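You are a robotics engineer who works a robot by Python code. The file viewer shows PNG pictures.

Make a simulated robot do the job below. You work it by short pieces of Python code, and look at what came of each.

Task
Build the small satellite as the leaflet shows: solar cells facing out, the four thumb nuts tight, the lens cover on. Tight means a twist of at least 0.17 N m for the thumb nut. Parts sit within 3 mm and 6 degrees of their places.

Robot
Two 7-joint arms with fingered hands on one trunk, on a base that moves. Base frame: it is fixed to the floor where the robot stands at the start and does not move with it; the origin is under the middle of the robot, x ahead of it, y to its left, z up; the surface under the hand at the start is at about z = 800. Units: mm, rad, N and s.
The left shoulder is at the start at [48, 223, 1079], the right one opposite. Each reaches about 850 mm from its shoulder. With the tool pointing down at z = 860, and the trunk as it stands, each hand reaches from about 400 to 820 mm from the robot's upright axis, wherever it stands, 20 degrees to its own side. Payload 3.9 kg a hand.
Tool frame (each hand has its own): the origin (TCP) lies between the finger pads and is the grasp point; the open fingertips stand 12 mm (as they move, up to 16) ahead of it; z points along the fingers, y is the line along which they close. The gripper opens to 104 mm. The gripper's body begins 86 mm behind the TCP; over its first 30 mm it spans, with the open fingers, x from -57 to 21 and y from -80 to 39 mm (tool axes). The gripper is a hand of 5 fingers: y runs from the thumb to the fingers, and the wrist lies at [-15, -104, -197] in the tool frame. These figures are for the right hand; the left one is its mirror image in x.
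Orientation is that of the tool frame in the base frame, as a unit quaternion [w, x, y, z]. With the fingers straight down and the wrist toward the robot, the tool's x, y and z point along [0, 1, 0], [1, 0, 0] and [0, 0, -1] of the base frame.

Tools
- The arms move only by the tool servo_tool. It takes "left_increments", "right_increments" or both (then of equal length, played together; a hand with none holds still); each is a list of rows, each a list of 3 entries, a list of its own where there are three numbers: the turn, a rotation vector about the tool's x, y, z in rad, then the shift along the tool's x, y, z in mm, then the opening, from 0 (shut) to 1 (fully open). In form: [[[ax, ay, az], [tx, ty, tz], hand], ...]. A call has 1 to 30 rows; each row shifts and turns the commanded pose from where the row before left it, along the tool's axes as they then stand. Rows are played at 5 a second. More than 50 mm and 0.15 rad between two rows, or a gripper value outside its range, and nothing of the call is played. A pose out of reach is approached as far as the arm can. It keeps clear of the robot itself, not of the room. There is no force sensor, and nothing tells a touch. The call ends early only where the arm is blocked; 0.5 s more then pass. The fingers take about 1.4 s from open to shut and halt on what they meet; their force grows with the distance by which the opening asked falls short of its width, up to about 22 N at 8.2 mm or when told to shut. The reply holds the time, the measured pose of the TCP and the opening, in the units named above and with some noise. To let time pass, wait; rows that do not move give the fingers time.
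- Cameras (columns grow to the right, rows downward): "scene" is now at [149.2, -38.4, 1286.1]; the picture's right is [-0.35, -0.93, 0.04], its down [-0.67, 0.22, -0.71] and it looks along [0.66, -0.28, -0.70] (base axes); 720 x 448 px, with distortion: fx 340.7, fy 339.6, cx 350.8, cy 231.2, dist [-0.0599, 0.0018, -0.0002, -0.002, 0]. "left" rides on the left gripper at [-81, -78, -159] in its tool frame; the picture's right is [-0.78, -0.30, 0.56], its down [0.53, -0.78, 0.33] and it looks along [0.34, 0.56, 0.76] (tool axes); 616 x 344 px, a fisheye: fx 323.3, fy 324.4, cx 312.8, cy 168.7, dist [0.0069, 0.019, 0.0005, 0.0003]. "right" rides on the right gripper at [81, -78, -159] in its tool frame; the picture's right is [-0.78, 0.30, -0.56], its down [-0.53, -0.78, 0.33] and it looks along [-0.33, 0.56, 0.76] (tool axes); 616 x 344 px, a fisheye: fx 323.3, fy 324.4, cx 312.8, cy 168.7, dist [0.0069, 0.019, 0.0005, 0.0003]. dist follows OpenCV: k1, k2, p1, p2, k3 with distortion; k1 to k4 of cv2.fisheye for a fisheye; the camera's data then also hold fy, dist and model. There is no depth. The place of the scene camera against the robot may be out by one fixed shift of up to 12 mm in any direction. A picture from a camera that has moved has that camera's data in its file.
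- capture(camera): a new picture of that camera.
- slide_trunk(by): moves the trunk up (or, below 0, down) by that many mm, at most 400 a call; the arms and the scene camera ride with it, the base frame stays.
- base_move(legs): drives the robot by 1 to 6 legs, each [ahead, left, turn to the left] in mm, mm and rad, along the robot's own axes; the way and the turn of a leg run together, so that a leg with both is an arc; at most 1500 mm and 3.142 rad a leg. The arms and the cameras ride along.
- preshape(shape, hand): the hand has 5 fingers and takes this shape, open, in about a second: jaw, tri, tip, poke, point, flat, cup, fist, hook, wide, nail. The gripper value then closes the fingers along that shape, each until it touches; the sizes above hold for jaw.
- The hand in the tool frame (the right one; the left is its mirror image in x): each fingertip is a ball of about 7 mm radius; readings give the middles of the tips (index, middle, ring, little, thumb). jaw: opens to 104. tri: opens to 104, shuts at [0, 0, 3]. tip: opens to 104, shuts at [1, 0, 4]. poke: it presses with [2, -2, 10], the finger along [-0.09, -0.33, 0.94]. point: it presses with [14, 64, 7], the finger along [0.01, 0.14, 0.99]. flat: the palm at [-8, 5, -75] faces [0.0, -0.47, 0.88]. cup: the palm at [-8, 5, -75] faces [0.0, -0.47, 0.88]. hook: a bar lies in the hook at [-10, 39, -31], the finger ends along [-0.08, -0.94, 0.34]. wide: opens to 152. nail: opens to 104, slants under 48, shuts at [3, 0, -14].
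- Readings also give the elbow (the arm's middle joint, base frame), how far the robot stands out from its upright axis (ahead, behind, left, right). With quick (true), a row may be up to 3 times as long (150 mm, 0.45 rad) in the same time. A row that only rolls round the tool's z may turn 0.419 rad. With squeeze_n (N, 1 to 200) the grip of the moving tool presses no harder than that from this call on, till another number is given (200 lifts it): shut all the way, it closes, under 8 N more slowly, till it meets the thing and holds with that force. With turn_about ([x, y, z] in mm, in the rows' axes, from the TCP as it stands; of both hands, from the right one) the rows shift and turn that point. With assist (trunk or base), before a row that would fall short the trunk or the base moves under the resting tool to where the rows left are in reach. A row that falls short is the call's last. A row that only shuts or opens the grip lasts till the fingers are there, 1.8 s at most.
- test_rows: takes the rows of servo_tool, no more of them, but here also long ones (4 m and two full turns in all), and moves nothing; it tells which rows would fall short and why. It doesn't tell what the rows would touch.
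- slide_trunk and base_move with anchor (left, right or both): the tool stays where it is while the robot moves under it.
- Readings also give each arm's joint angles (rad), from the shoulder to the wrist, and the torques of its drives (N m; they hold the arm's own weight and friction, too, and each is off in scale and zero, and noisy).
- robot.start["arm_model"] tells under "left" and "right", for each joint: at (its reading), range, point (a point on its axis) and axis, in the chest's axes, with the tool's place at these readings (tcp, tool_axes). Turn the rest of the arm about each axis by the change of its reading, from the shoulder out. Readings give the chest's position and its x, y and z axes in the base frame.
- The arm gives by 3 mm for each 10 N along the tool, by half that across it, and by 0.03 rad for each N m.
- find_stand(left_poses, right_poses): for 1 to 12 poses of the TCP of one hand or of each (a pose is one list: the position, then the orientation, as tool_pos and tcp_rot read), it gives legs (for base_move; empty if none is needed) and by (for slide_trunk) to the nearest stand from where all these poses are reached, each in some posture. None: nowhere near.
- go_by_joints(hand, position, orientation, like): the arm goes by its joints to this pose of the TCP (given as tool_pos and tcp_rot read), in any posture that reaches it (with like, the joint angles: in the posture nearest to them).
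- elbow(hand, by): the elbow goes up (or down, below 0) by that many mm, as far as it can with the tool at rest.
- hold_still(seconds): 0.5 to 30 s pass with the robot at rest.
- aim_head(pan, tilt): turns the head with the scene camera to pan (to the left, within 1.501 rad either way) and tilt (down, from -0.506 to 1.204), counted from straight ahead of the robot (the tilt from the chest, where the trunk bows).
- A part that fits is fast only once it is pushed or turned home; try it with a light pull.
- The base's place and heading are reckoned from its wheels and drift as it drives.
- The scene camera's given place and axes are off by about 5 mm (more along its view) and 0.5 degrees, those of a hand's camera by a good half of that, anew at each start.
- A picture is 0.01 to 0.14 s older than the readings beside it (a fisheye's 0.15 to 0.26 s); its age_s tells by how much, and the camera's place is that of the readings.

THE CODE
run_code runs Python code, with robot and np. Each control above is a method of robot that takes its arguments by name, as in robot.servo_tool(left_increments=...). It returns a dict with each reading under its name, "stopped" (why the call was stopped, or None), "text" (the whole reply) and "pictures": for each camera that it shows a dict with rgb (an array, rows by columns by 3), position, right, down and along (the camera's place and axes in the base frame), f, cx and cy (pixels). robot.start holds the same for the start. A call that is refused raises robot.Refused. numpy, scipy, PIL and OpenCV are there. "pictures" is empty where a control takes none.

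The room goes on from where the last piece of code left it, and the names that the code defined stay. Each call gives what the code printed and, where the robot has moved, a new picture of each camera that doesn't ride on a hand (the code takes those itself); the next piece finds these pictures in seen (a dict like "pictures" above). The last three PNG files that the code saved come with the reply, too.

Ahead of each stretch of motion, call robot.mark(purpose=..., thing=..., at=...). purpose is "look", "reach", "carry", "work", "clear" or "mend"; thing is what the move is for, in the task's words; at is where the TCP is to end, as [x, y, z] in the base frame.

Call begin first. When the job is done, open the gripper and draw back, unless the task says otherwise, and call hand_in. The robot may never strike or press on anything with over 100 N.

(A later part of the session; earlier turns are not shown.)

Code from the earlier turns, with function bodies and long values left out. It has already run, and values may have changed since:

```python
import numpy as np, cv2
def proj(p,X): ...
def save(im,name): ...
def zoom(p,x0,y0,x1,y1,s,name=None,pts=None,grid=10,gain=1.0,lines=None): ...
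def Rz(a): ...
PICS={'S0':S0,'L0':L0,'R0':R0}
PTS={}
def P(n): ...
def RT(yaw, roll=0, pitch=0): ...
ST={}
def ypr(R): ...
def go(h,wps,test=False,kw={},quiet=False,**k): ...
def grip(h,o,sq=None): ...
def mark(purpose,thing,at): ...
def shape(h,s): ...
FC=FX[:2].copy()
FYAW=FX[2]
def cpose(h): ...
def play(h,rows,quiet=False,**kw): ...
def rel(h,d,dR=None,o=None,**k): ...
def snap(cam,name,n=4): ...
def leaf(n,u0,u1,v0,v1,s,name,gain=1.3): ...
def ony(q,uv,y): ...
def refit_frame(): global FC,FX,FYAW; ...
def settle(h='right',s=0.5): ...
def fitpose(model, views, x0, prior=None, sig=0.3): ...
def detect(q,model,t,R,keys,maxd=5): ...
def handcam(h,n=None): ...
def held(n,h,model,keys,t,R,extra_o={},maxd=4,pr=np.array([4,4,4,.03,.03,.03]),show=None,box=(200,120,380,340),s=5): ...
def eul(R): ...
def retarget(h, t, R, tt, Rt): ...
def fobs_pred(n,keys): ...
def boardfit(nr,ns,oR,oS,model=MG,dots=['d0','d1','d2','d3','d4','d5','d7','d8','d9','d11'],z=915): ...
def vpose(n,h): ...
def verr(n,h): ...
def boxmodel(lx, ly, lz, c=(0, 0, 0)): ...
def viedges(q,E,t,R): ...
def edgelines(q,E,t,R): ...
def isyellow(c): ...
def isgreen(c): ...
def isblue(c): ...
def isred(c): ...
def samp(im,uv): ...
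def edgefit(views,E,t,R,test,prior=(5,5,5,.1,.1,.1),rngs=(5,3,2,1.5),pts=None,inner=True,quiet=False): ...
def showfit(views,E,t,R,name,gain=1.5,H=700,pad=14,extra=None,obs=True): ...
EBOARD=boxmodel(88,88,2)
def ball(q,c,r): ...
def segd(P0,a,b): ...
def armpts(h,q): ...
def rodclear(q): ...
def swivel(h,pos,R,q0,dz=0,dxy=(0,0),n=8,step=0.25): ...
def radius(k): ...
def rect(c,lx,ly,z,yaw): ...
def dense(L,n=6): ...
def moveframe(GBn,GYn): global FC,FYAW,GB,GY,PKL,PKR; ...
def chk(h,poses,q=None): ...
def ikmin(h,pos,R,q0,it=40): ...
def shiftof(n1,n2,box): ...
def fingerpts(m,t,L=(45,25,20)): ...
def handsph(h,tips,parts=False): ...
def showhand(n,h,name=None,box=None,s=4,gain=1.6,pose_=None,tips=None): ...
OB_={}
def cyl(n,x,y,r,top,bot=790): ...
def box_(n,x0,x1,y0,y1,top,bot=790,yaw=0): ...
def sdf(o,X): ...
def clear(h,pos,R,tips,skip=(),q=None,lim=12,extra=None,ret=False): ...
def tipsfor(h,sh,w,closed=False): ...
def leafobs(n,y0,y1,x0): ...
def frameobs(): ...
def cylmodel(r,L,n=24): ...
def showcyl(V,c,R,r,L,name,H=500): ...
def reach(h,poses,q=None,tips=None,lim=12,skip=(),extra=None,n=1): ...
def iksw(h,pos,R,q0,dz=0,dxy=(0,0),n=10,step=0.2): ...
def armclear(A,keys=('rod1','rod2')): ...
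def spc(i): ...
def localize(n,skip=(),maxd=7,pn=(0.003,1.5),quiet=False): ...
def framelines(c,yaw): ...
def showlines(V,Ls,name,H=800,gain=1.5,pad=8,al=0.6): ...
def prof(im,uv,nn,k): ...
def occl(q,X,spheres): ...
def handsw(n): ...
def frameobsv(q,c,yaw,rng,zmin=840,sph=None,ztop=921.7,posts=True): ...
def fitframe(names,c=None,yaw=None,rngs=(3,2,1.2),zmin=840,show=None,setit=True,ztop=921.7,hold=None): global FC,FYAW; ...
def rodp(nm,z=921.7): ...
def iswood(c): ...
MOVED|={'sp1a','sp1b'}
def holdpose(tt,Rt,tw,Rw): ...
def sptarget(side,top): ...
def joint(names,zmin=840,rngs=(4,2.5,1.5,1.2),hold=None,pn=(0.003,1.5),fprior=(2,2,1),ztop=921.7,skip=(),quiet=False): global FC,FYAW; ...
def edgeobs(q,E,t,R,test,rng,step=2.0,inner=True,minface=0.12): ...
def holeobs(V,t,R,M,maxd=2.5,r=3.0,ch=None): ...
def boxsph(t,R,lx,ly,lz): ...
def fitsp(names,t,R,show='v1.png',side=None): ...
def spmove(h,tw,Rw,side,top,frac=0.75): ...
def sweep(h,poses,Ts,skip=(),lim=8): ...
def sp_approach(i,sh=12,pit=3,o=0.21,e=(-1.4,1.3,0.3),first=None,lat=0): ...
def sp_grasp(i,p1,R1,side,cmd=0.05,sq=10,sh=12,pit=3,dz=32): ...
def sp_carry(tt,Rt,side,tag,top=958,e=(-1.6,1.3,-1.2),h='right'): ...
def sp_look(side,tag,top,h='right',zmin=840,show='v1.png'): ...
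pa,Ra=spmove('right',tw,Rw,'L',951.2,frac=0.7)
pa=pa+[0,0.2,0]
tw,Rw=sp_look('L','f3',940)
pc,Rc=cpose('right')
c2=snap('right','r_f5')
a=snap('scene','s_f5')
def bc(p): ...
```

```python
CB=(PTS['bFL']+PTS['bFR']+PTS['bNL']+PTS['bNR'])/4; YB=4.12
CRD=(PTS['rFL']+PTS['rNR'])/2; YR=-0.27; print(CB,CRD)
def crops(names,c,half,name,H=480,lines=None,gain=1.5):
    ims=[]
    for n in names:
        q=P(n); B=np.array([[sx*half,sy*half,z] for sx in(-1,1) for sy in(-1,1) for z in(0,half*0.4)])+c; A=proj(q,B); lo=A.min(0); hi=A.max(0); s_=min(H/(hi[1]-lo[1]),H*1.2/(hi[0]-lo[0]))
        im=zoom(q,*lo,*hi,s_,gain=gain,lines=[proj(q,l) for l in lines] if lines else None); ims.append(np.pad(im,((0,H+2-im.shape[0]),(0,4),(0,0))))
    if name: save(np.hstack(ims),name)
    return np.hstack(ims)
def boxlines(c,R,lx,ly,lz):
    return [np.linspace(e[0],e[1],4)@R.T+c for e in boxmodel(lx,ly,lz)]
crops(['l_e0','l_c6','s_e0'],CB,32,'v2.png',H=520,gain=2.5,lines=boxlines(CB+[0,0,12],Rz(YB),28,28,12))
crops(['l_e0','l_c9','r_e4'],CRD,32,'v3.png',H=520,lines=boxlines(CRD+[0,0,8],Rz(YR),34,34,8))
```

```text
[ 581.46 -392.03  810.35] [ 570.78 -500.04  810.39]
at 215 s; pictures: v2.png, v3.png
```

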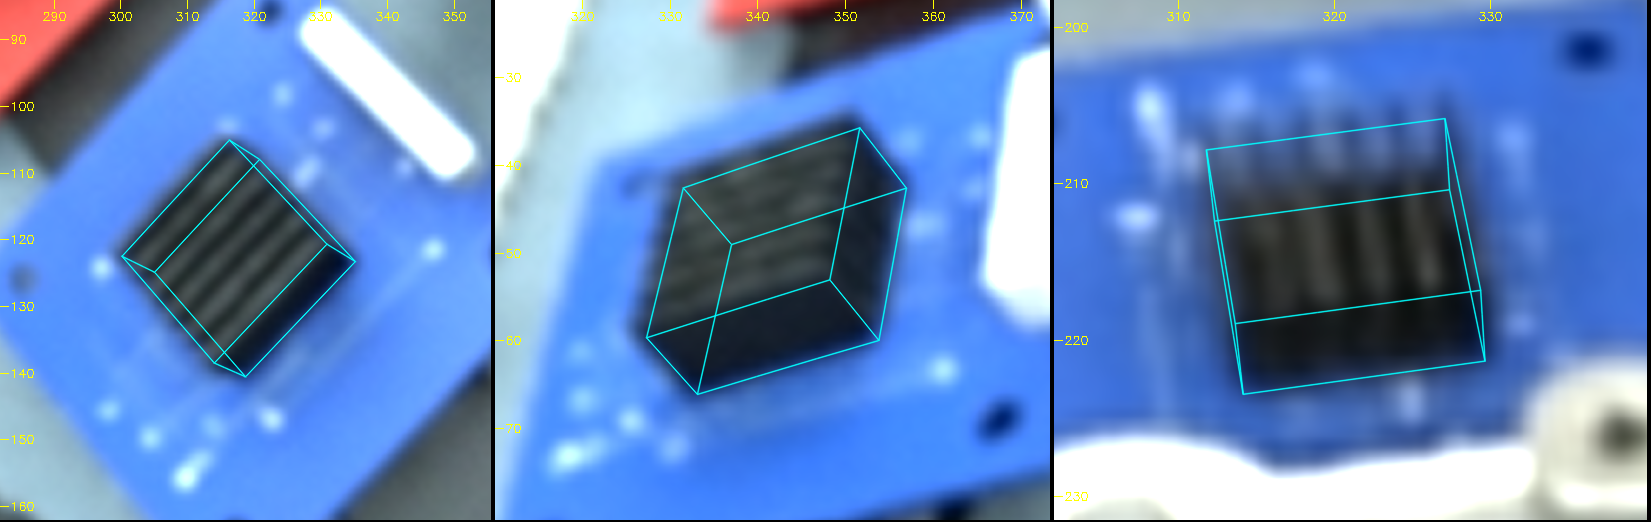

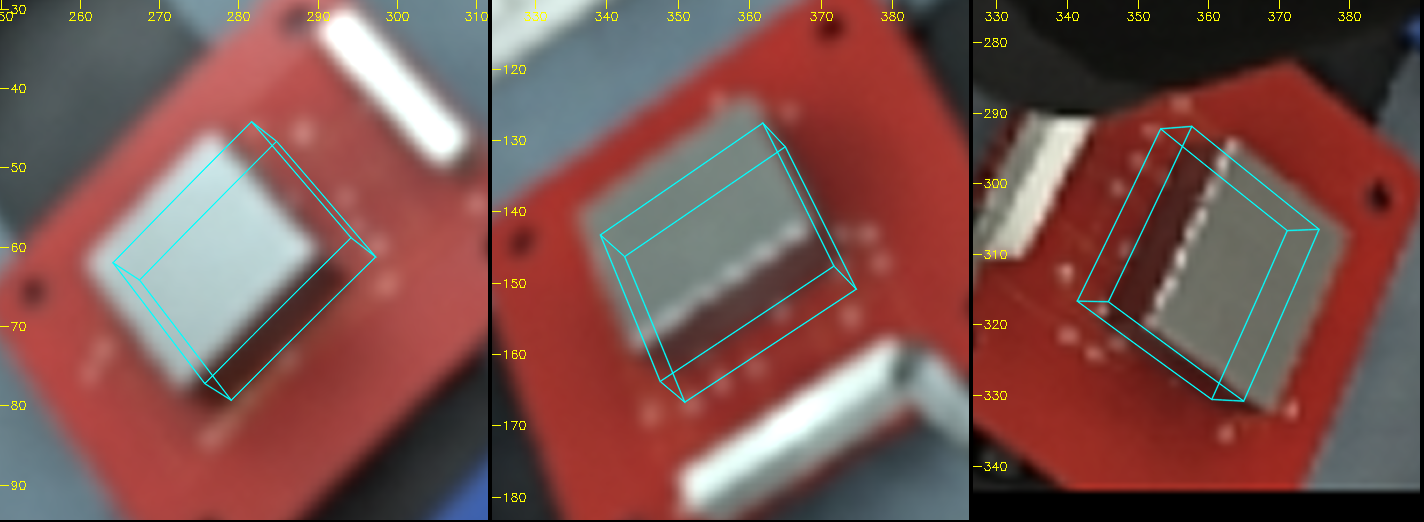

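```python
crops(['l_e0','l_c9','r_e4'],CRD,32,'v3.png',H=420,lines=boxlines(CRD+[4,0,10],Rz(YR),30,36,10))
OB_.pop('batt',None)
T28=tipsfor('right','tri',26); T40=tipsfor('right','tri',36); J28=tipsfor('right','jaw',26); J40=tipsfor('right','jaw',36)
for nm,Ts in(('tri',[T28,T40]),('jaw',[J28,J40])):
  for yw in (0,90):
    for pit in (-8,0,8):
        for sh in (-3,0,4):
            R=RT(yw+FYAW,0,pit); P_=[(np.r_[FC[:2],z]+R[:,0]*sh,R) for z in (855,865,880,900)]
            print(nm,yw,pit,sh,sweep('right',P_,Ts,lim=5))
for yw in (0,90):
    R=RT(yw+YB,0,0); print(yw,clear('right',CB+[0,0,12],R,tipsfor('right','tri',42),lim=20))
    reach('right',[(CB+[0,0,100],R),(CB+[0,0,12],R),(np.r_[FC[:2],945],RT(yw)),(np.r_[FC[:2],855],RT(yw))])
```

```text
tri 0 -8 -3 {'rodFR': (4.0, 'ring')}
tri 0 -8 0 {'rodFR': (5.0, 'ring')}
tri 0 -8 4 {}
tri 0 0 -3 {'rodFR': (-4.3, 'ring')}
tri 0 0 0 {'rodFR': (-3.7, 'ring')}
tri 0 0 4 {'rodFR': (-1.6, 'ring')}
tri 0 8 -3 {'rodFR': (-11.5, 'ring')}
tri 0 8 0 {'rodFR': (-9.0, 'ring')}
tri 0 8 4 {'rodFR': (-5.2, 'little')}
tri 90 -8 -3 {'rodFL': (4.0, 'ring')}
tri 90 -8 0 {'rodFL': (5.0, 'ring')}
tri 90 -8 4 {}
tri 90 0 -3 {'rodFL': (-4.3, 'ring')}
tri 90 0 0 {'rodFL': (-3.7, 'ring')}
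tri 90 0 4 {'rodFL': (-1.6, 'ring')}
tri 90 8 -3 {'rodFL': (-11.5, 'ring')}
tri 90 8 0 {'rodFL': (-9.0, 'ring')}
tri 90 8 4 {'rodFL': (-5.2, 'little')}
jaw 0 -8 -3 {'rodFR': (-10.9, 'ring'), 'postFR': (-2.7, 'little')}
jaw 0 -8 0 {'rodFR': (-8.1, 'ring'), 'postFR': (-2.5, 'little')}
jaw 0 -8 4 {'rodFR': (-5.6, 'little'), 'postFR': (-0.6, 'little')}
jaw 0 0 -3 {'rodFR': (-12.2, 'ring'), 'postFR': (-10.1, 'little')}
jaw 0 0 0 {'rodFR': (-9.5, 'ring'), 'postFR': (-8.0, 'little')}
jaw 0 0 4 {'rodFR': (-5.5, 'ring'), 'postFR': (-4.7, 'little')}
jaw 0 8 -3 {'postFR': (-12.2, 'little'), 'rodFR': (-6.6, 'ring')}
jaw 0 8 0 {'postFR': (-9.7, 'little'), 'rodFR': (-6.1, 'ring')}
jaw 0 8 4 {'postFR': (-5.7, 'little'), 'rodFR': (-5.3, 'littletip')}
jaw 90 -8 -3 {'rodFL': (-10.9, 'ring'), 'postFL': (-2.7, 'little')}
jaw 90 -8 0 {'rodFL': (-8.1, 'ring'), 'postFL': (-2.5, 'little')}
jaw 90 -8 4 {'rodFL': (-5.6, 'little'), 'postFL': (-0.6, 'little')}
jaw 90 0 -3 {'rodFL': (-12.2, 'ring'), 'postFL': (-10.1, 'little')}
jaw 90 0 0 {'rodFL': (-9.5, 'ring'), 'postFL': (-8.0, 'little')}
jaw 90 0 4 {'rodFL': (-5.5, 'ring'), 'postFL': (-4.7, 'little')}
jaw 90 8 -3 {'postFL': (-12.2, 'little'), 'rodFL': (-6.6, 'ring')}
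jaw 90 8 0 {'postFL': (-9.7, 'little'), 'rodFL': (-6.1, 'ring')}
jaw 90 8 4 {'postFL': (-5.7, 'little'), 'rodFL': (-5.3, 'littletip')}
0 [(3.4, 'strip', 'indextip'), (11.4, 'table', 'indextip')]
[ 581. -392.  910.] [4. 0. 0.] err 0.0 marg 0.54 el [ 367. -691. 1064.] 
[ 581. -392.  822.] [4. 0. 0.] err 0.0 marg 0.66 el [ 362. -693. 1019.] 
[ 417. -503.  945.] [-0.  0.  0.] err 0.0 marg 0.17 el [ 303. -813. 1079.] 
[ 417. -503.  855.] [-0.  0.  0.] err 0.0 marg 0.14 el [ 295. -818. 1030.] 
90 [(3.4, 'strip', 'indextip'), (11.4, 'table', 'indextip')]
[ 581. -392.  910.] [94.  0.  0.] err 0.0 marg 0.67 el [ 370. -680. 1060.] 
[ 581. -392.  822.] [94.  0.  0.] err 0.0 marg 0.70 el [ 365. -679. 1016.] 
[ 417. -503.  945.] [90.  0.  0.] err 0.0 marg 0.56 el [ 268. -849. 1067.] 
[ 417. -503.  855.] [90.  0.  0.] err 0.0 marg 0.54 el [ 258. -853. 1030.]
at 215 s; pictures: v3.png
```

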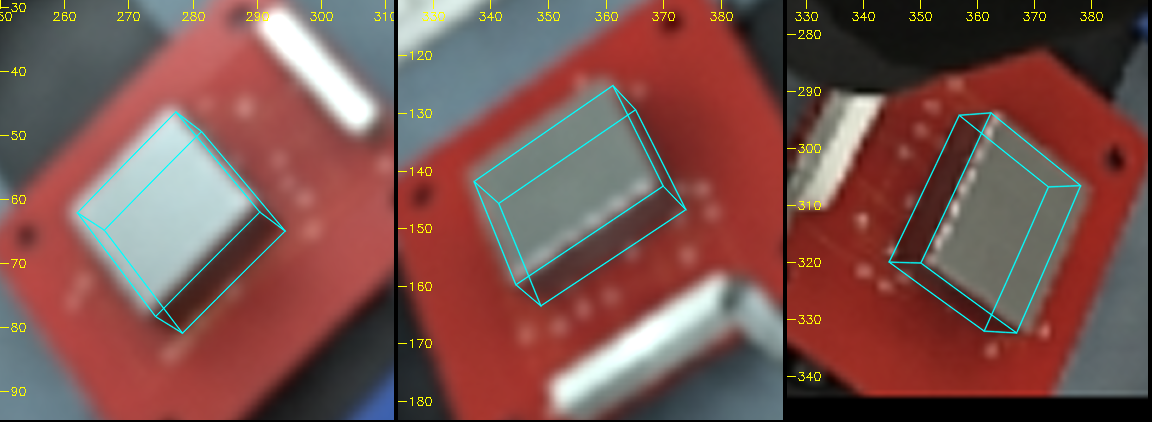

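```python
T28=handsph('right',[[8,20,3.5],[-8.3,20,3.5],[-25,-3.6,-65.8],[-36.5,-6,-71.7],[0,-20,2.3]]); T40=tipsfor('right','tri',35)
for pit in (-2,-4,-6):
    for rl in (0,-5,-10):
        out=[]
        for sh in (0,2,4):
            R=RT(90+FYAW,rl,pit); P_=[(np.r_[FC[:2],z]+Rz(90+FYAW)@[0,sh,0],R) for z in (855,865,880,900)]
            out.append((sh,sweep('right',P_,[T28,T40],lim=8)))
        print(pit,rl,out)
```

```text
-2 0 [(0, {'rodFL': (-1.3, 'ring')}), (2, {'rodFL': (-0.6, 'ring')}), (4, {'rodFL': (0.4, 'ring'), 'rodNL': (7.4, 'index')})]
-2 -5 [(0, {'rodFL': (1.7, 'ring'), 'rodNL': (5.8, 'index')}), (2, {'rodNL': (3.9, 'index'), 'rodFL': (2.3, 'little')}), (4, {'rodNL': (2.0, 'index'), 'rodNR': (6.1, 'thumb'), 'rodFL': (2.5, 'little')})]
-2 -10 [(0, {'rodNL': (0.4, 'index'), 'rodNR': (3.7, 'thumb'), 'rodFL': (2.6, 'little')}), (2, {'rodNL': (-1.4, 'index'), 'rodNR': (1.9, 'thumb'), 'rodFL': (3.0, 'little')}), (4, {'rodNL': (-3.2, 'index'), 'rodNR': (0.1, 'thumb'), 'rodFL': (3.8, 'little')})]
-4 0 [(0, {'rodFL': (0.8, 'ring')}), (2, {'rodFL': (1.5, 'ring')}), (4, {'rodFL': (2.5, 'ring'), 'rodNL': (7.7, 'index')})]
-4 -5 [(0, {'rodFL': (3.5, 'ring'), 'rodNL': (6.5, 'index')}), (2, {'rodNL': (4.6, 'index'), 'rodFL': (3.8, 'little')}), (4, {'rodNL': (2.7, 'index'), 'rodNR': (6.1, 'thumb'), 'rodFL': (4.0, 'little')})]
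-4 -10 [(0, {'rodNL': (1.3, 'index'), 'rodNR': (3.6, 'thumb'), 'rodFL': (4.1, 'little')}), (2, {'rodNL': (-0.4, 'index'), 'rodNR': (1.7, 'thumb'), 'rodFL': (4.5, 'little')}), (4, {'rodNL': (-2.1, 'index'), 'rodNR': (-0.2, 'thumb'), 'rodFL': (5.2, 'little')})]
-6 0 [(0, {'rodFL': (3.0, 'ring')}), (2, {'rodFL': (3.6, 'ring')}), (4, {'rodFL': (4.4, 'ring'), 'rodNL': (8.0, 'index')})]
-6 -5 [(0, {'rodNL': (7.1, 'index'), 'rodFL': (5.4, 'little')}), (2, {'rodNL': (5.2, 'index'), 'rodFL': (5.4, 'little')}), (4, {'rodNL': (3.3, 'index'), 'rodNR': (6.2, 'thumb'), 'rodFL': (5.5, 'little')})]
-6 -10 [(0, {'rodNL': (2.3, 'index'), 'rodNR': (3.8, 'thumb'), 'rodFL': (5.6, 'little')}), (2, {'rodNL': (0.5, 'index'), 'rodNR': (1.9, 'thumb'), 'rodFL': (6.0, 'little')}), (4, {'rodNL': (-1.2, 'index'), 'rodNR': (-0.0, 'thumb'), 'rodFL': (6.6, 'little')})]
at 215 s; pictures: none, as the robot has not moved
```

```python
pc,Rc=cpose('right')
mark('clear','spacer',pc+[0,0,90])
RB=RT(90+YB,-4,-4.5); eR=np.array([-1.3,1.3,-0.3]); pB=CB+[0,0,11.4]-eR
go('right',[(pc+[0,0,45],None,None,18),(pc+[0,0,92],None,None,30),(pB+[-15,-6,125],RB,0.45,40),(pB+[0,0,45],RB,0.6,30)],blend=16)
mark('reach','blue board',pB)
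shape('right','tri')
go('right',[(pB+[0,0,22],RB,0.42,20)]); settle('right'); print(ST['right_fingertips'])
c2=snap('right','r_g1'); a=snap('scene','s_g1'); b=snap('left','l_g1')
for n in('r_g1','s_g1','l_g1'): localize(n)
eR=verr('r_g1','right')
zoom(c2,0,0,616,344,2,'v1.png',grid=50,gain=1.5,lines=[proj(P('r_g1'),l) for l in boxlines(CB+[0,0,14],Rz(YB),28,28,14)])
zoom(b,200,0,460,200,4,'v2.png',grid=50,gain=1.5)
```

```text
right t 217.6 pos [ 581.89 -393.73  867.5 ] ypr [94.21 -3.73 -4.8 ] w 61.5 meas-cmd [-0.86 -0.4   0.45] [0.28 0.29 0.11] stopped None q [1.532, 0.368, -1.312, 1.161, 1.89, -1.187, -0.991]
tri [[8.8, 57.8, 2.7], [-9.0, 58.7, 4.4], [-25.5, -7.2, -50.0], [-36.0, -10.6, -56.1], [-0.4, -58.8, 2.7]] 103.6
right t 220.8 pos [ 582.59 -391.73  844.3 ] ypr [94.21 -3.73 -4.8 ] w 43.3 meas-cmd [-0.16  1.6   0.25] [0.28 0.29 0.11] stopped None q [1.491, 0.361, -1.312, 1.147, 1.871, -1.162, -1.018]
right t 221.3 pos [ 582.59 -391.73  844.4 ] ypr [94.21 -3.73 -4.8 ] w 43.3 meas-cmd [-0.16  1.6   0.35] [0.28 0.29 0.11] stopped None q [1.492, 0.361, -1.312, 1.147, 1.871, -1.164, -1.018]
[[8.9, 29.8, 4.6], [-9.3, 29.3, 4.1], [-24.2, -7.6, -54.9], [-37.5, -8.2, -61.3], [-1.0, -29.3, 3.4]]
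r_g1 loc 8 med 0.24 [ 1.31  2.01  1.54 -0.44  1.41  0.28] bad {'fan1', 'bNR'}
s_g1 loc 20 med 0.09 [ 0.01  0.21 -0.31  0.26 -0.02 -0.02] bad {'tube1'}
l_g1 loc 11 med 0.23 [ 2.72  4.    0.52  0.76 -1.71 -0.04] bad set()
vision [ 580.7  -391.16  844.29] [94.21 -3.68 -4.8 ] vis-cmd [-2.05  2.18  0.24] [0.27 0.34 0.11]
at 221 s; pictures: scene, v1.png, v2.png
```

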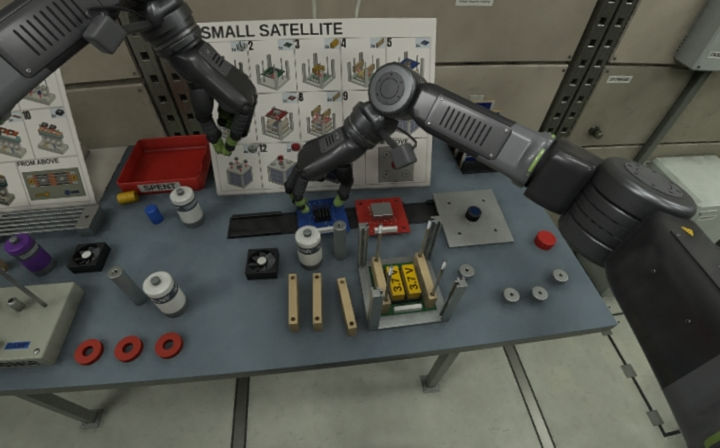

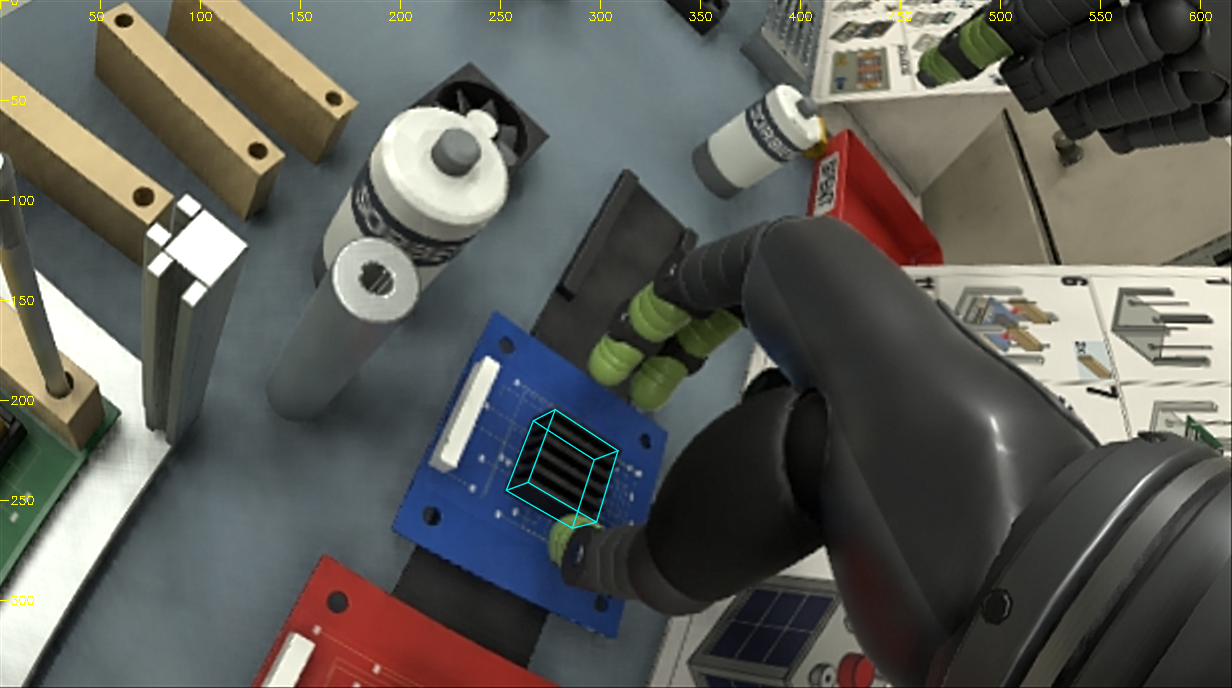

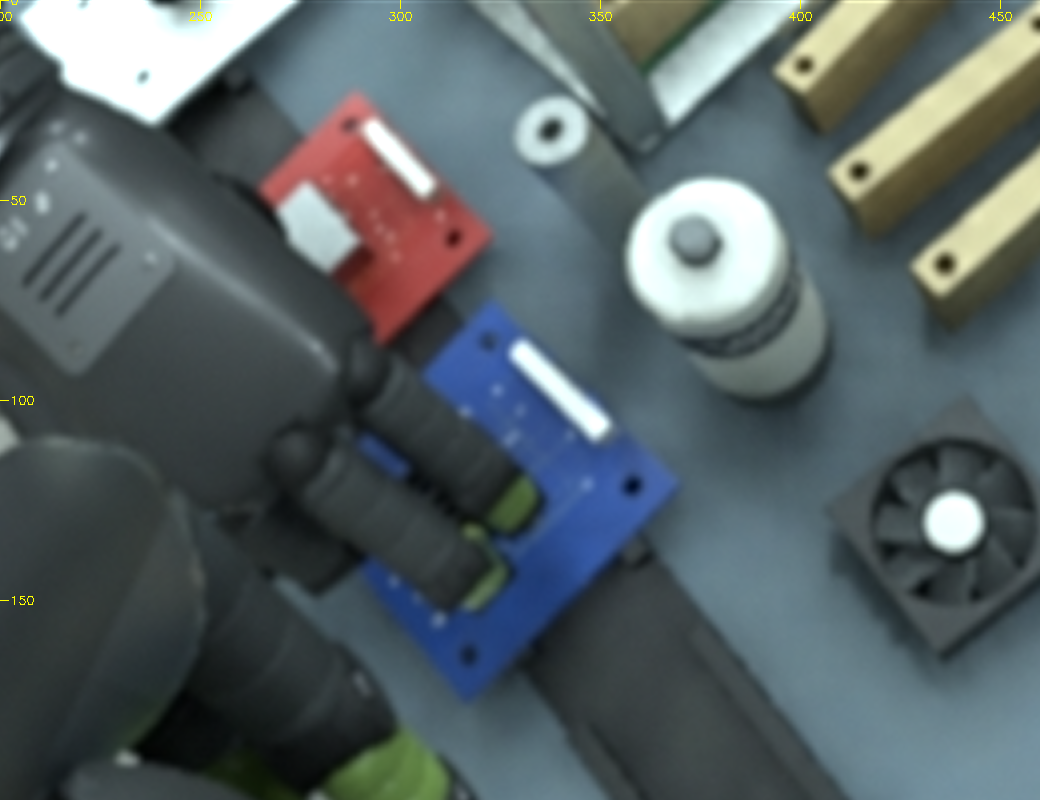

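```python
pB=CB+[-0.3,-0.3,11.8]-eR
go('right',[(pB,RB,0.37,8)],quiet=True)
grip('right',0.17,12)
MOVED|={'bFL','bFR','bNL','bNR'}
c1=snap('right','r_g2')
mark('carry','blue board',np.r_[FC[:2],856])
rel('right',(0,0,15),v=8); settle('right'); print(ST['right_fingertips'])
c2=snap('right','r_g3'); a=snap('scene','s_g3'); b=snap('left','l_g3')
save(np.hstack([zoom(c1,180,120,380,330,4,gain=1.7),zoom(c2,180,120,380,330,4,gain=1.7)]),'v1.png')
for n in('r_g3','s_g3','l_g3'): localize(n)
MH=[np.array([sx*34,sy*34,0.]) for sx in(1,-1) for sy in(1,-1)]
def fitboard(names,t,R,test,ch,show='v2.png',rods=False,E=None):
    V=[P(n) for n in names]; E=E or EBOARD
    t,R=edgefit(V,E,t,R,test,prior=(3,3,3,.05,.05,.05),rngs=(6,4,2),quiet=True)
    ho=holeobs(V,t,R,MH,ch=ch) if ch is not None else None
    t,R=edgefit(V,E,t,R,test,prior=(3,3,3,.05,.05,.05),rngs=(2,1.5),pts=ho)
    if ho: print('holes',[(q['name'],np.round(proj(q,np.array(M)@R.T+t)-U,1).tolist()) for q,M,U in ho])
    ex=[]
    if rods:
        for nm,m in zip(('FL','FR','NL','NR'),MH): r_=rodp(nm); print(nm,t+R@m-r_,end=' '); ex.append(np.linspace(r_,r_-[0,0,50],6))
        print()
    if show: showfit(V,E,t,R,show,gain=1.5,pad=12,extra=ex,H=750 if len(V)<3 else 520)
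    return t,R
tw,Rw=fitboard(['r_g3','s_g3','l_g3'],CB+[0,0,15],Rz(YB),isblue,2)
pv,Rv=vpose('r_g3','right'); tt,Rt=Rv.T@(tw-pv),Rv.T@Rw; print(tt,eul(Rt))
```

```text
right t 223.5 pos [ 583.09 -393.83  824.5 ] ypr [94.2  -3.96 -4.67] w 26.9 meas-cmd [-0.12  0.67  2.58] [0.17 0.05 0.09] stopped None q [1.468, 0.358, -1.342, 1.129, 1.88, -1.129, -1.052]
[[9.2, 20.2, 3.9], [-8.5, 21.2, 4.2], [-24.7, -6.9, -59.5], [-36.5, -8.0, -64.8], [-0.5, -21.2, 2.6]]
right t 224.8 pos [ 582.29 -394.23  838.  ] ypr [94.21 -3.73 -4.68] w 24.5 meas-cmd [-0.92  0.27  1.08] [0.16 0.28 0.1 ] stopped None q [1.487, 0.361, -1.33, 1.14, 1.881, -1.147, -1.033]
right t 225.3 pos [ 582.29 -394.23  837.8 ] ypr [94.21 -3.73 -4.68] w 24.5 meas-cmd [-0.92  0.27  0.88] [0.16 0.28 0.1 ] stopped None q [1.485, 0.361, -1.33, 1.14, 1.881, -1.147, -1.033]
[[7.5, 19.5, 3.8], [-7.7, 20.3, 3.9], [-25.1, -5.4, -64.7], [-36.9, -6.2, -69.6], [-1.1, -20.0, 2.3]]
r_g3 loc 4 med 0.15 [ 0.06  0.87 -1.87  0.71  1.09  0.52] bad set()
s_g3 loc 19 med 0.11 [-0.3  -0.65 -0.23 -0.18  0.26 -0.17] bad {'tube2', 'rFR'}
l_g3 loc 8 med 0.18 [ 2.65  3.95  0.59  0.76 -1.73 -0.13] bad set()
edgefit [ 582.57 -393.62  823.11] [ 4.93  1.32 -0.28] n [123, 78, 108] med 0.30 sd [0.04 0.04 0.08 0.1  0.1  0.06]
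holes [('r_g3', [[-2.1, 0.7], [-0.0, -0.6], [-1.2, -0.6], [0.6, 0.2]]), ('s_g3', [[-0.7, 0.3]]), ('l_g3', [[0.0, 0.5], [-0.4, 0.0], [-0.5, -0.1]])]
[-0.23 -2.17 13.93] [  -0.83    3.31 -176.56]
at 225 s; pictures: scene, v1.png, v2.png
```

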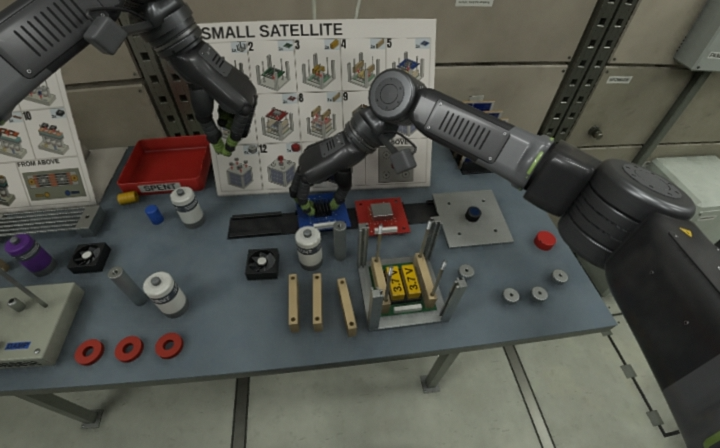

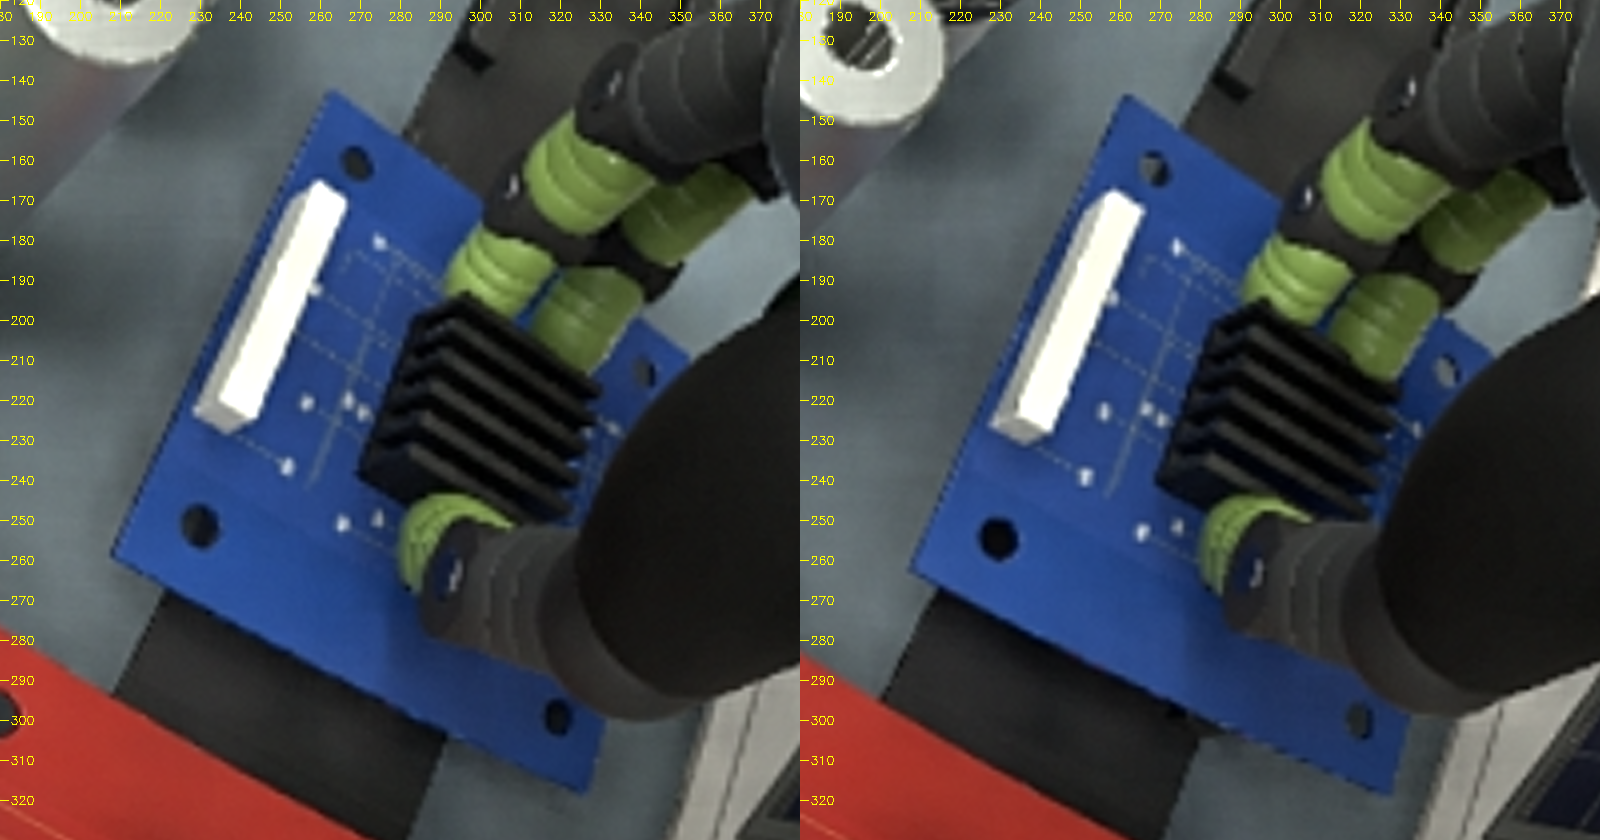

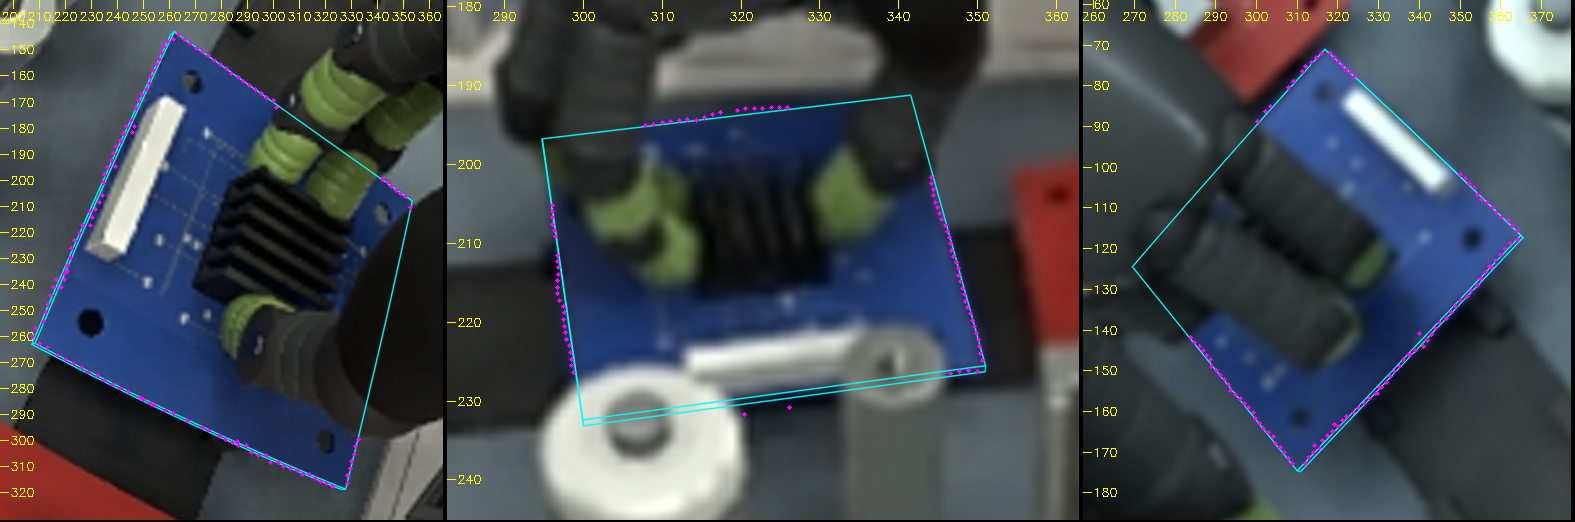

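```python
def btarget(top): return np.r_[FC[:2],top],Rz(FYAW)
p_,R_=holdpose(tt,Rt,*btarget(931)); p_=p_-np.array([-1.7,1.4,-1.0]); print(p_,ypr(R_))
pc,Rc=cpose('right')
go('right',[(pc+[0,-5,35],None,None,14),((560,-495,950),R_,None,28),(p_+[30,0,8],R_,None,28),(p_,R_,None,12)],blend=30); settle('right')
def b_look(tag,top,test,ch=None,zmin=845,show='v2.png',R=None):
    print(ST['right_fingertips'],ST['right_grip_width']); t2,R2=btarget(top)
    ns=['r_'+tag,'s_'+tag]; snap('right',ns[0]); snap('scene',ns[1])
    g=np.meshgrid(np.linspace(-40,40,11),np.linspace(-40,40,11)); hold=np.c_[np.c_[g[0].ravel(),g[1].ravel(),np.zeros(121)]@R2.T+t2,np.full(121,5.5)]
    joint(ns,hold=hold,zmin=zmin); verr(ns[0],'right')
    pv,Rv=vpose(ns[0],'right')
    tw,Rw=fitboard(ns,pv+Rv@tt,Rv@Rt,test,ch,show=show,rods=True)
    print('in tool',Rv.T@(tw-pv),eul(Rv.T@Rw)); return tw,Rw
tw,Rw=b_look('g4',931,isblue)
zoom(PICS['r_g4'],180,120,380,330,4,'v1.png',gain=1.7)
```

```text
[ 417.19 -503.19  946.  ] [89.78 -3.4  -3.36]
right t 228.7 pos [ 416.9  -504.54  947.6 ] ypr [89.9  -3.44 -3.56] w 24.7 meas-cmd [-0.29 -1.35  1.6 ] [ 0.2  -0.04  0.13] stopped None q [1.606, 0.958, -1.25, 2.002, 1.934, -1.175, -0.578]
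right t 229.2 pos [ 416.8  -504.94  947.4 ] ypr [89.9  -3.44 -3.44] w 24.6 meas-cmd [-0.39 -1.75  1.4 ] [ 0.09 -0.04  0.13] stopped None q [1.606, 0.958, -1.25, 2.002, 1.936, -1.175, -0.578]
[[8.9, 18.4, 3.7], [-8.6, 19.8, 3.3], [-24.6, -4.0, -65.6], [-36.9, -6.2, -69.6], [-1.0, -19.8, 2.7]] 24.6
frame [ 416.77 -503.21    0.55] [('r_g4', 119, 6, [2.7, -1.0, -1.5, -0.0, 2.5, -1.3]), ('s_g4', 147, 18, [-0.1, 0.5, -0.1, 0.3, 0.1, 0.1])]
vision [ 416.17 -503.56  945.07] [89.75 -3.5  -3.65] vis-cmd [-1.01 -0.37 -0.93] [ 0.29 -0.11 -0.  ]
edgefit [ 417.19 -505.46  932.41] [ 0.05 -0.65 -0.17] n [120, 110] med 0.26 sd [0.06 0.04 0.09 0.1  0.12 0.07]
FL [ 0.72 -2.55 10.42] FR [ 0.13 -2.55 11.2 ] NL [ 0.72 -1.97 10.22] NR [ 0.12 -1.96 11.  ] 
in tool [-0.25 -2.7  12.55] [  -0.34    4.28 -176.64]
at 229 s; pictures: scene, v2.png, v1.png
```

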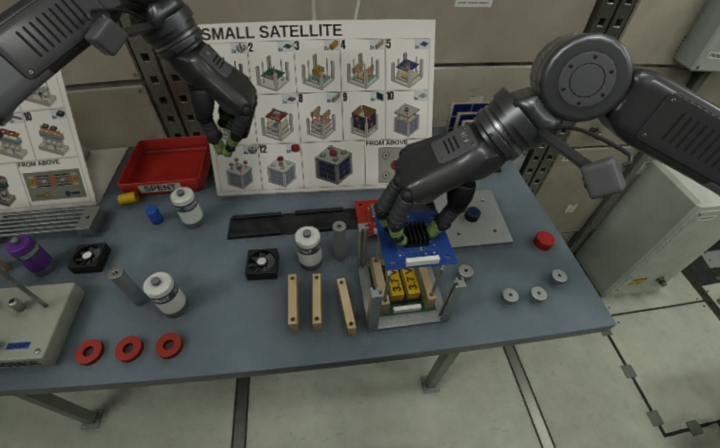

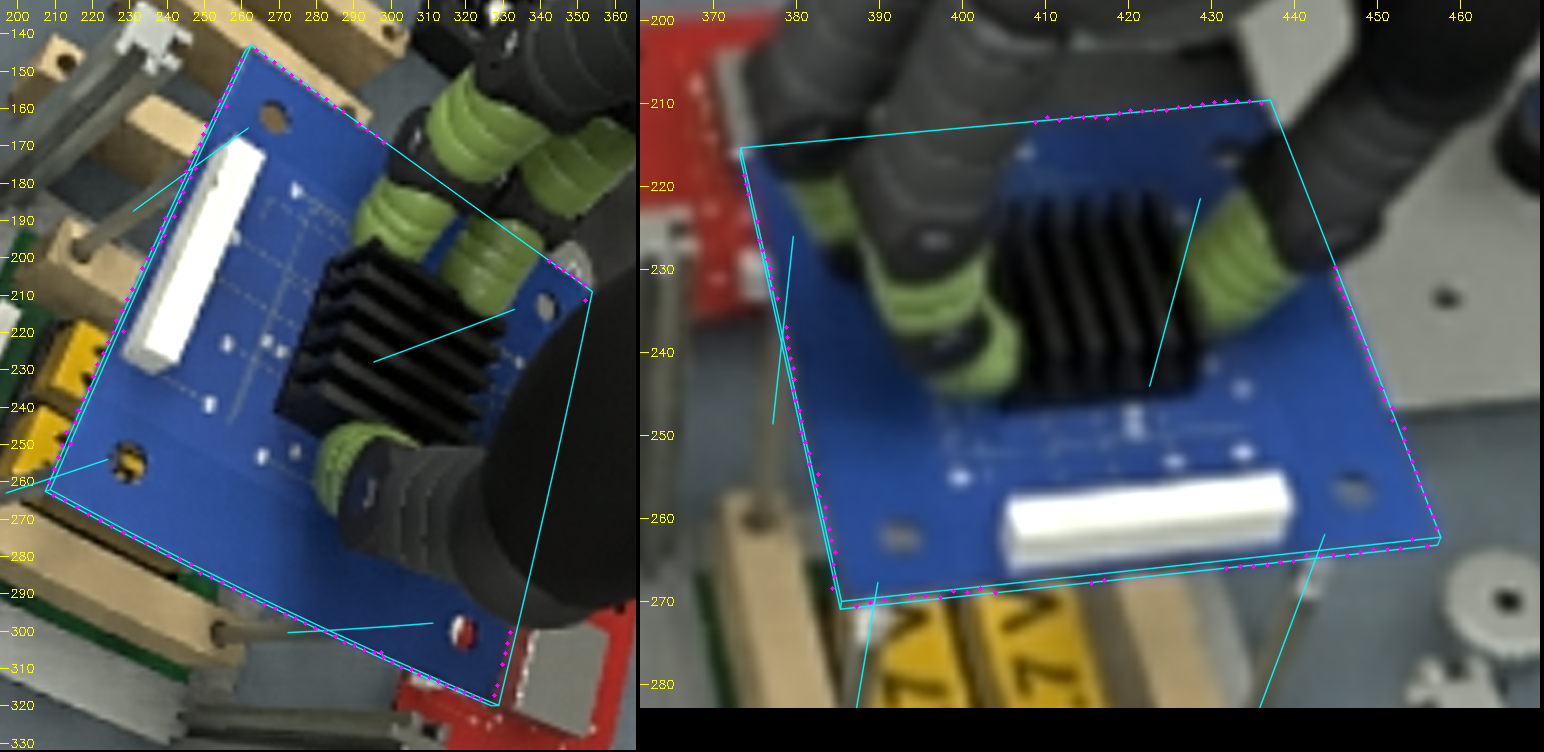

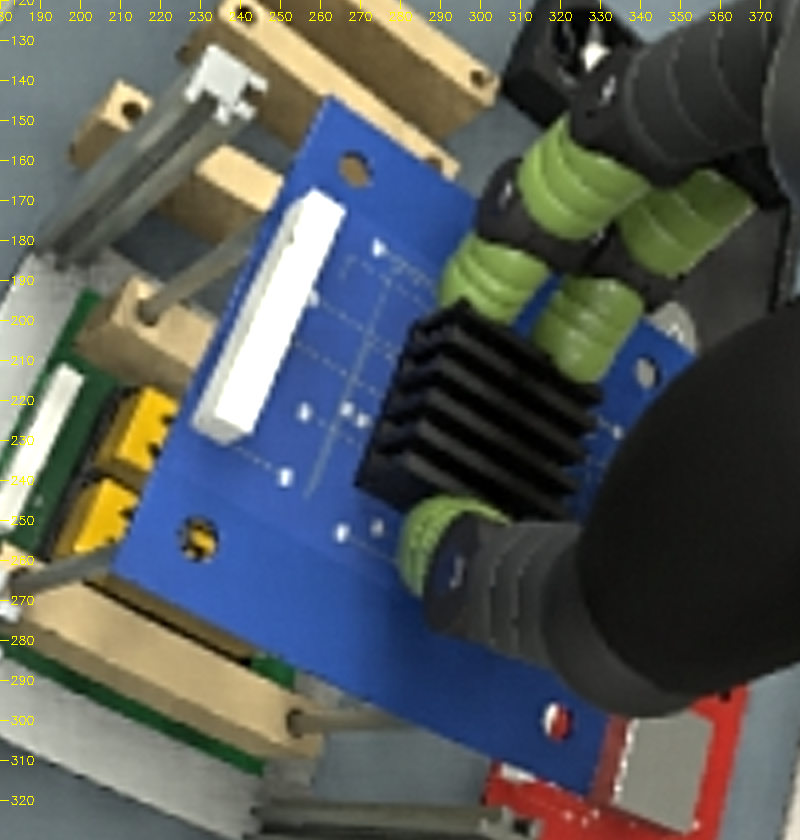

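```python
pv,Rv=vpose('r_g4','right'); tt,Rt=Rv.T@(tw-pv),Rv.T@Rw
pa,Ra=retarget('right',tw,Rw,*btarget(925.3))
go('right',[(pa,Ra,None,5)]); settle('right')
tw,Rw=b_look('g5',925.3,isblue)
```

```text
right t 230.2 pos [ 417.2  -501.84  941.4 ] ypr [90.36 -2.88 -4.12] w 24.6 meas-cmd [ 0.41 -0.76  2.49] [0.11 0.34 0.13] stopped None q [1.588, 0.953, -1.251, 1.997, 1.937, -1.164, -0.593]
right t 230.7 pos [ 417.2  -501.94  941.4 ] ypr [90.47 -2.88 -4.12] w 24.6 meas-cmd [ 0.41 -0.86  2.49] [0.1  0.34 0.24] stopped None q [1.588, 0.953, -1.251, 1.997, 1.937, -1.164, -0.593]
[[8.9, 18.4, 3.7], [-8.6, 19.8, 3.3], [-24.9, -3.6, -65.4], [-36.9, -6.2, -69.6], [-1.0, -19.8, 2.7]] 24.6
frame [ 416.69 -503.11    0.67] [('r_g5', 102, 5, [3.7, -2.3, -1.1, -0.4, 2.5, -1.3]), ('s_g5', 134, 18, [-0.0, 0.2, -0.1, 0.2, 0.1, 0.1])]
vision [ 415.62 -500.44  939.19] [90.27 -3.1  -4.25] vis-cmd [-1.17  0.65  0.27] [0.24 0.13 0.05]
edgefit [ 416.59 -502.25  926.41] [0.71 0.04 0.07] n [106, 103] med 0.23 sd [0.06 0.05 0.1  0.11 0.12 0.07]
FL [-0.12  0.88  4.7 ] FR [-0.08  0.88  4.64] NL [-0.12  0.83  4.78] NR [-0.08  0.83  4.73] 
in tool [-0.27 -2.77 12.64] [  -0.44    4.18 -176.8 ]
at 231 s; pictures: scene, v2.png
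```

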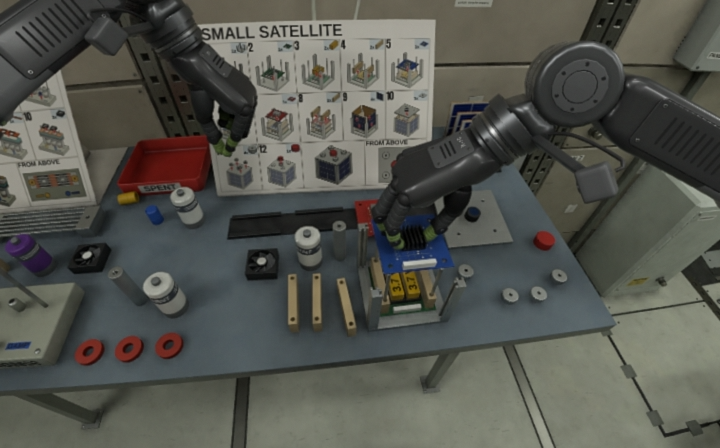

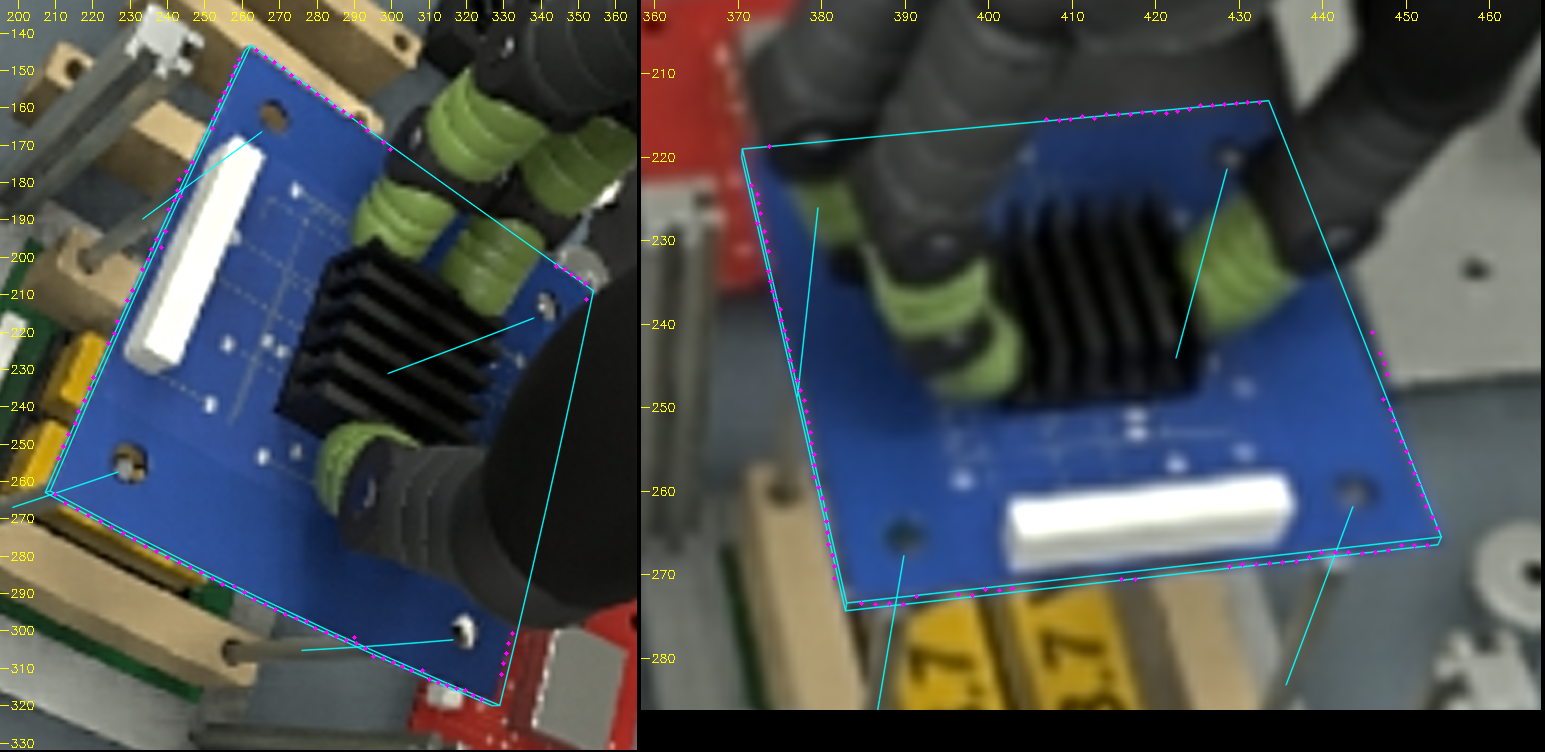

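```python
pc,Rc=cpose('right')
go('right',[(pc+[0.1,-0.7,-1.5],None,None,2),(pc+[0.1,-0.7,-8.5],None,None,2.5)],blend=0.3); settle('right')
tw,Rw=b_look('g6',918,isblue)
```

```text
right t 232.3 pos [ 415.6  -502.84  932.  ] ypr [90.24 -2.99 -4.01] w 24.6 meas-cmd [-1.29 -1.06  1.59] [-0.    0.23  0.01] stopped None q [1.567, 0.958, -1.257, 2.004, 1.923, -1.15, -0.602]
right t 232.8 pos [ 415.7  -502.84  932.  ] ypr [90.24 -2.88 -4.12] w 24.5 meas-cmd [-1.19 -1.06  1.59] [0.11 0.35 0.01] stopped None q [1.567, 0.958, -1.257, 2.004, 1.923, -1.15, -0.6]
[[8.9, 18.4, 3.7], [-9.3, 18.7, 3.2], [-24.9, -3.6, -65.4], [-36.9, -6.2, -69.6], [-1.4, -20.8, 2.7]] 24.5
frame [ 416.69 -503.21    0.55] [('r_g6', 96, 7, [2.4, -4.9, -1.0, -0.8, 2.1, -2.5]), ('s_g6', 121, 18, [-0.2, 0.4, -0.2, 0.3, 0.2, 0.1])]
vision [ 415.5  -500.72  929.98] [90.23 -3.18 -4.21] vis-cmd [-1.39  1.07 -0.43] [0.2  0.04 0.  ]
edgefit [ 416.21 -502.59  917.66] [ 0.79  0.44 -0.1 ] n [113, 106] med 0.34 sd [0.06 0.05 0.11 0.13 0.15 0.08]
FL [-0.61  0.75 -3.72] FR [-0.34  0.76 -4.24] NL [-0.61  0.48 -3.84] NR [-0.33  0.48 -4.36] 
in tool [-0.02 -2.77 12.17] [  -0.54    3.74 -176.88]
at 233 s; pictures: scene, v2.png
```

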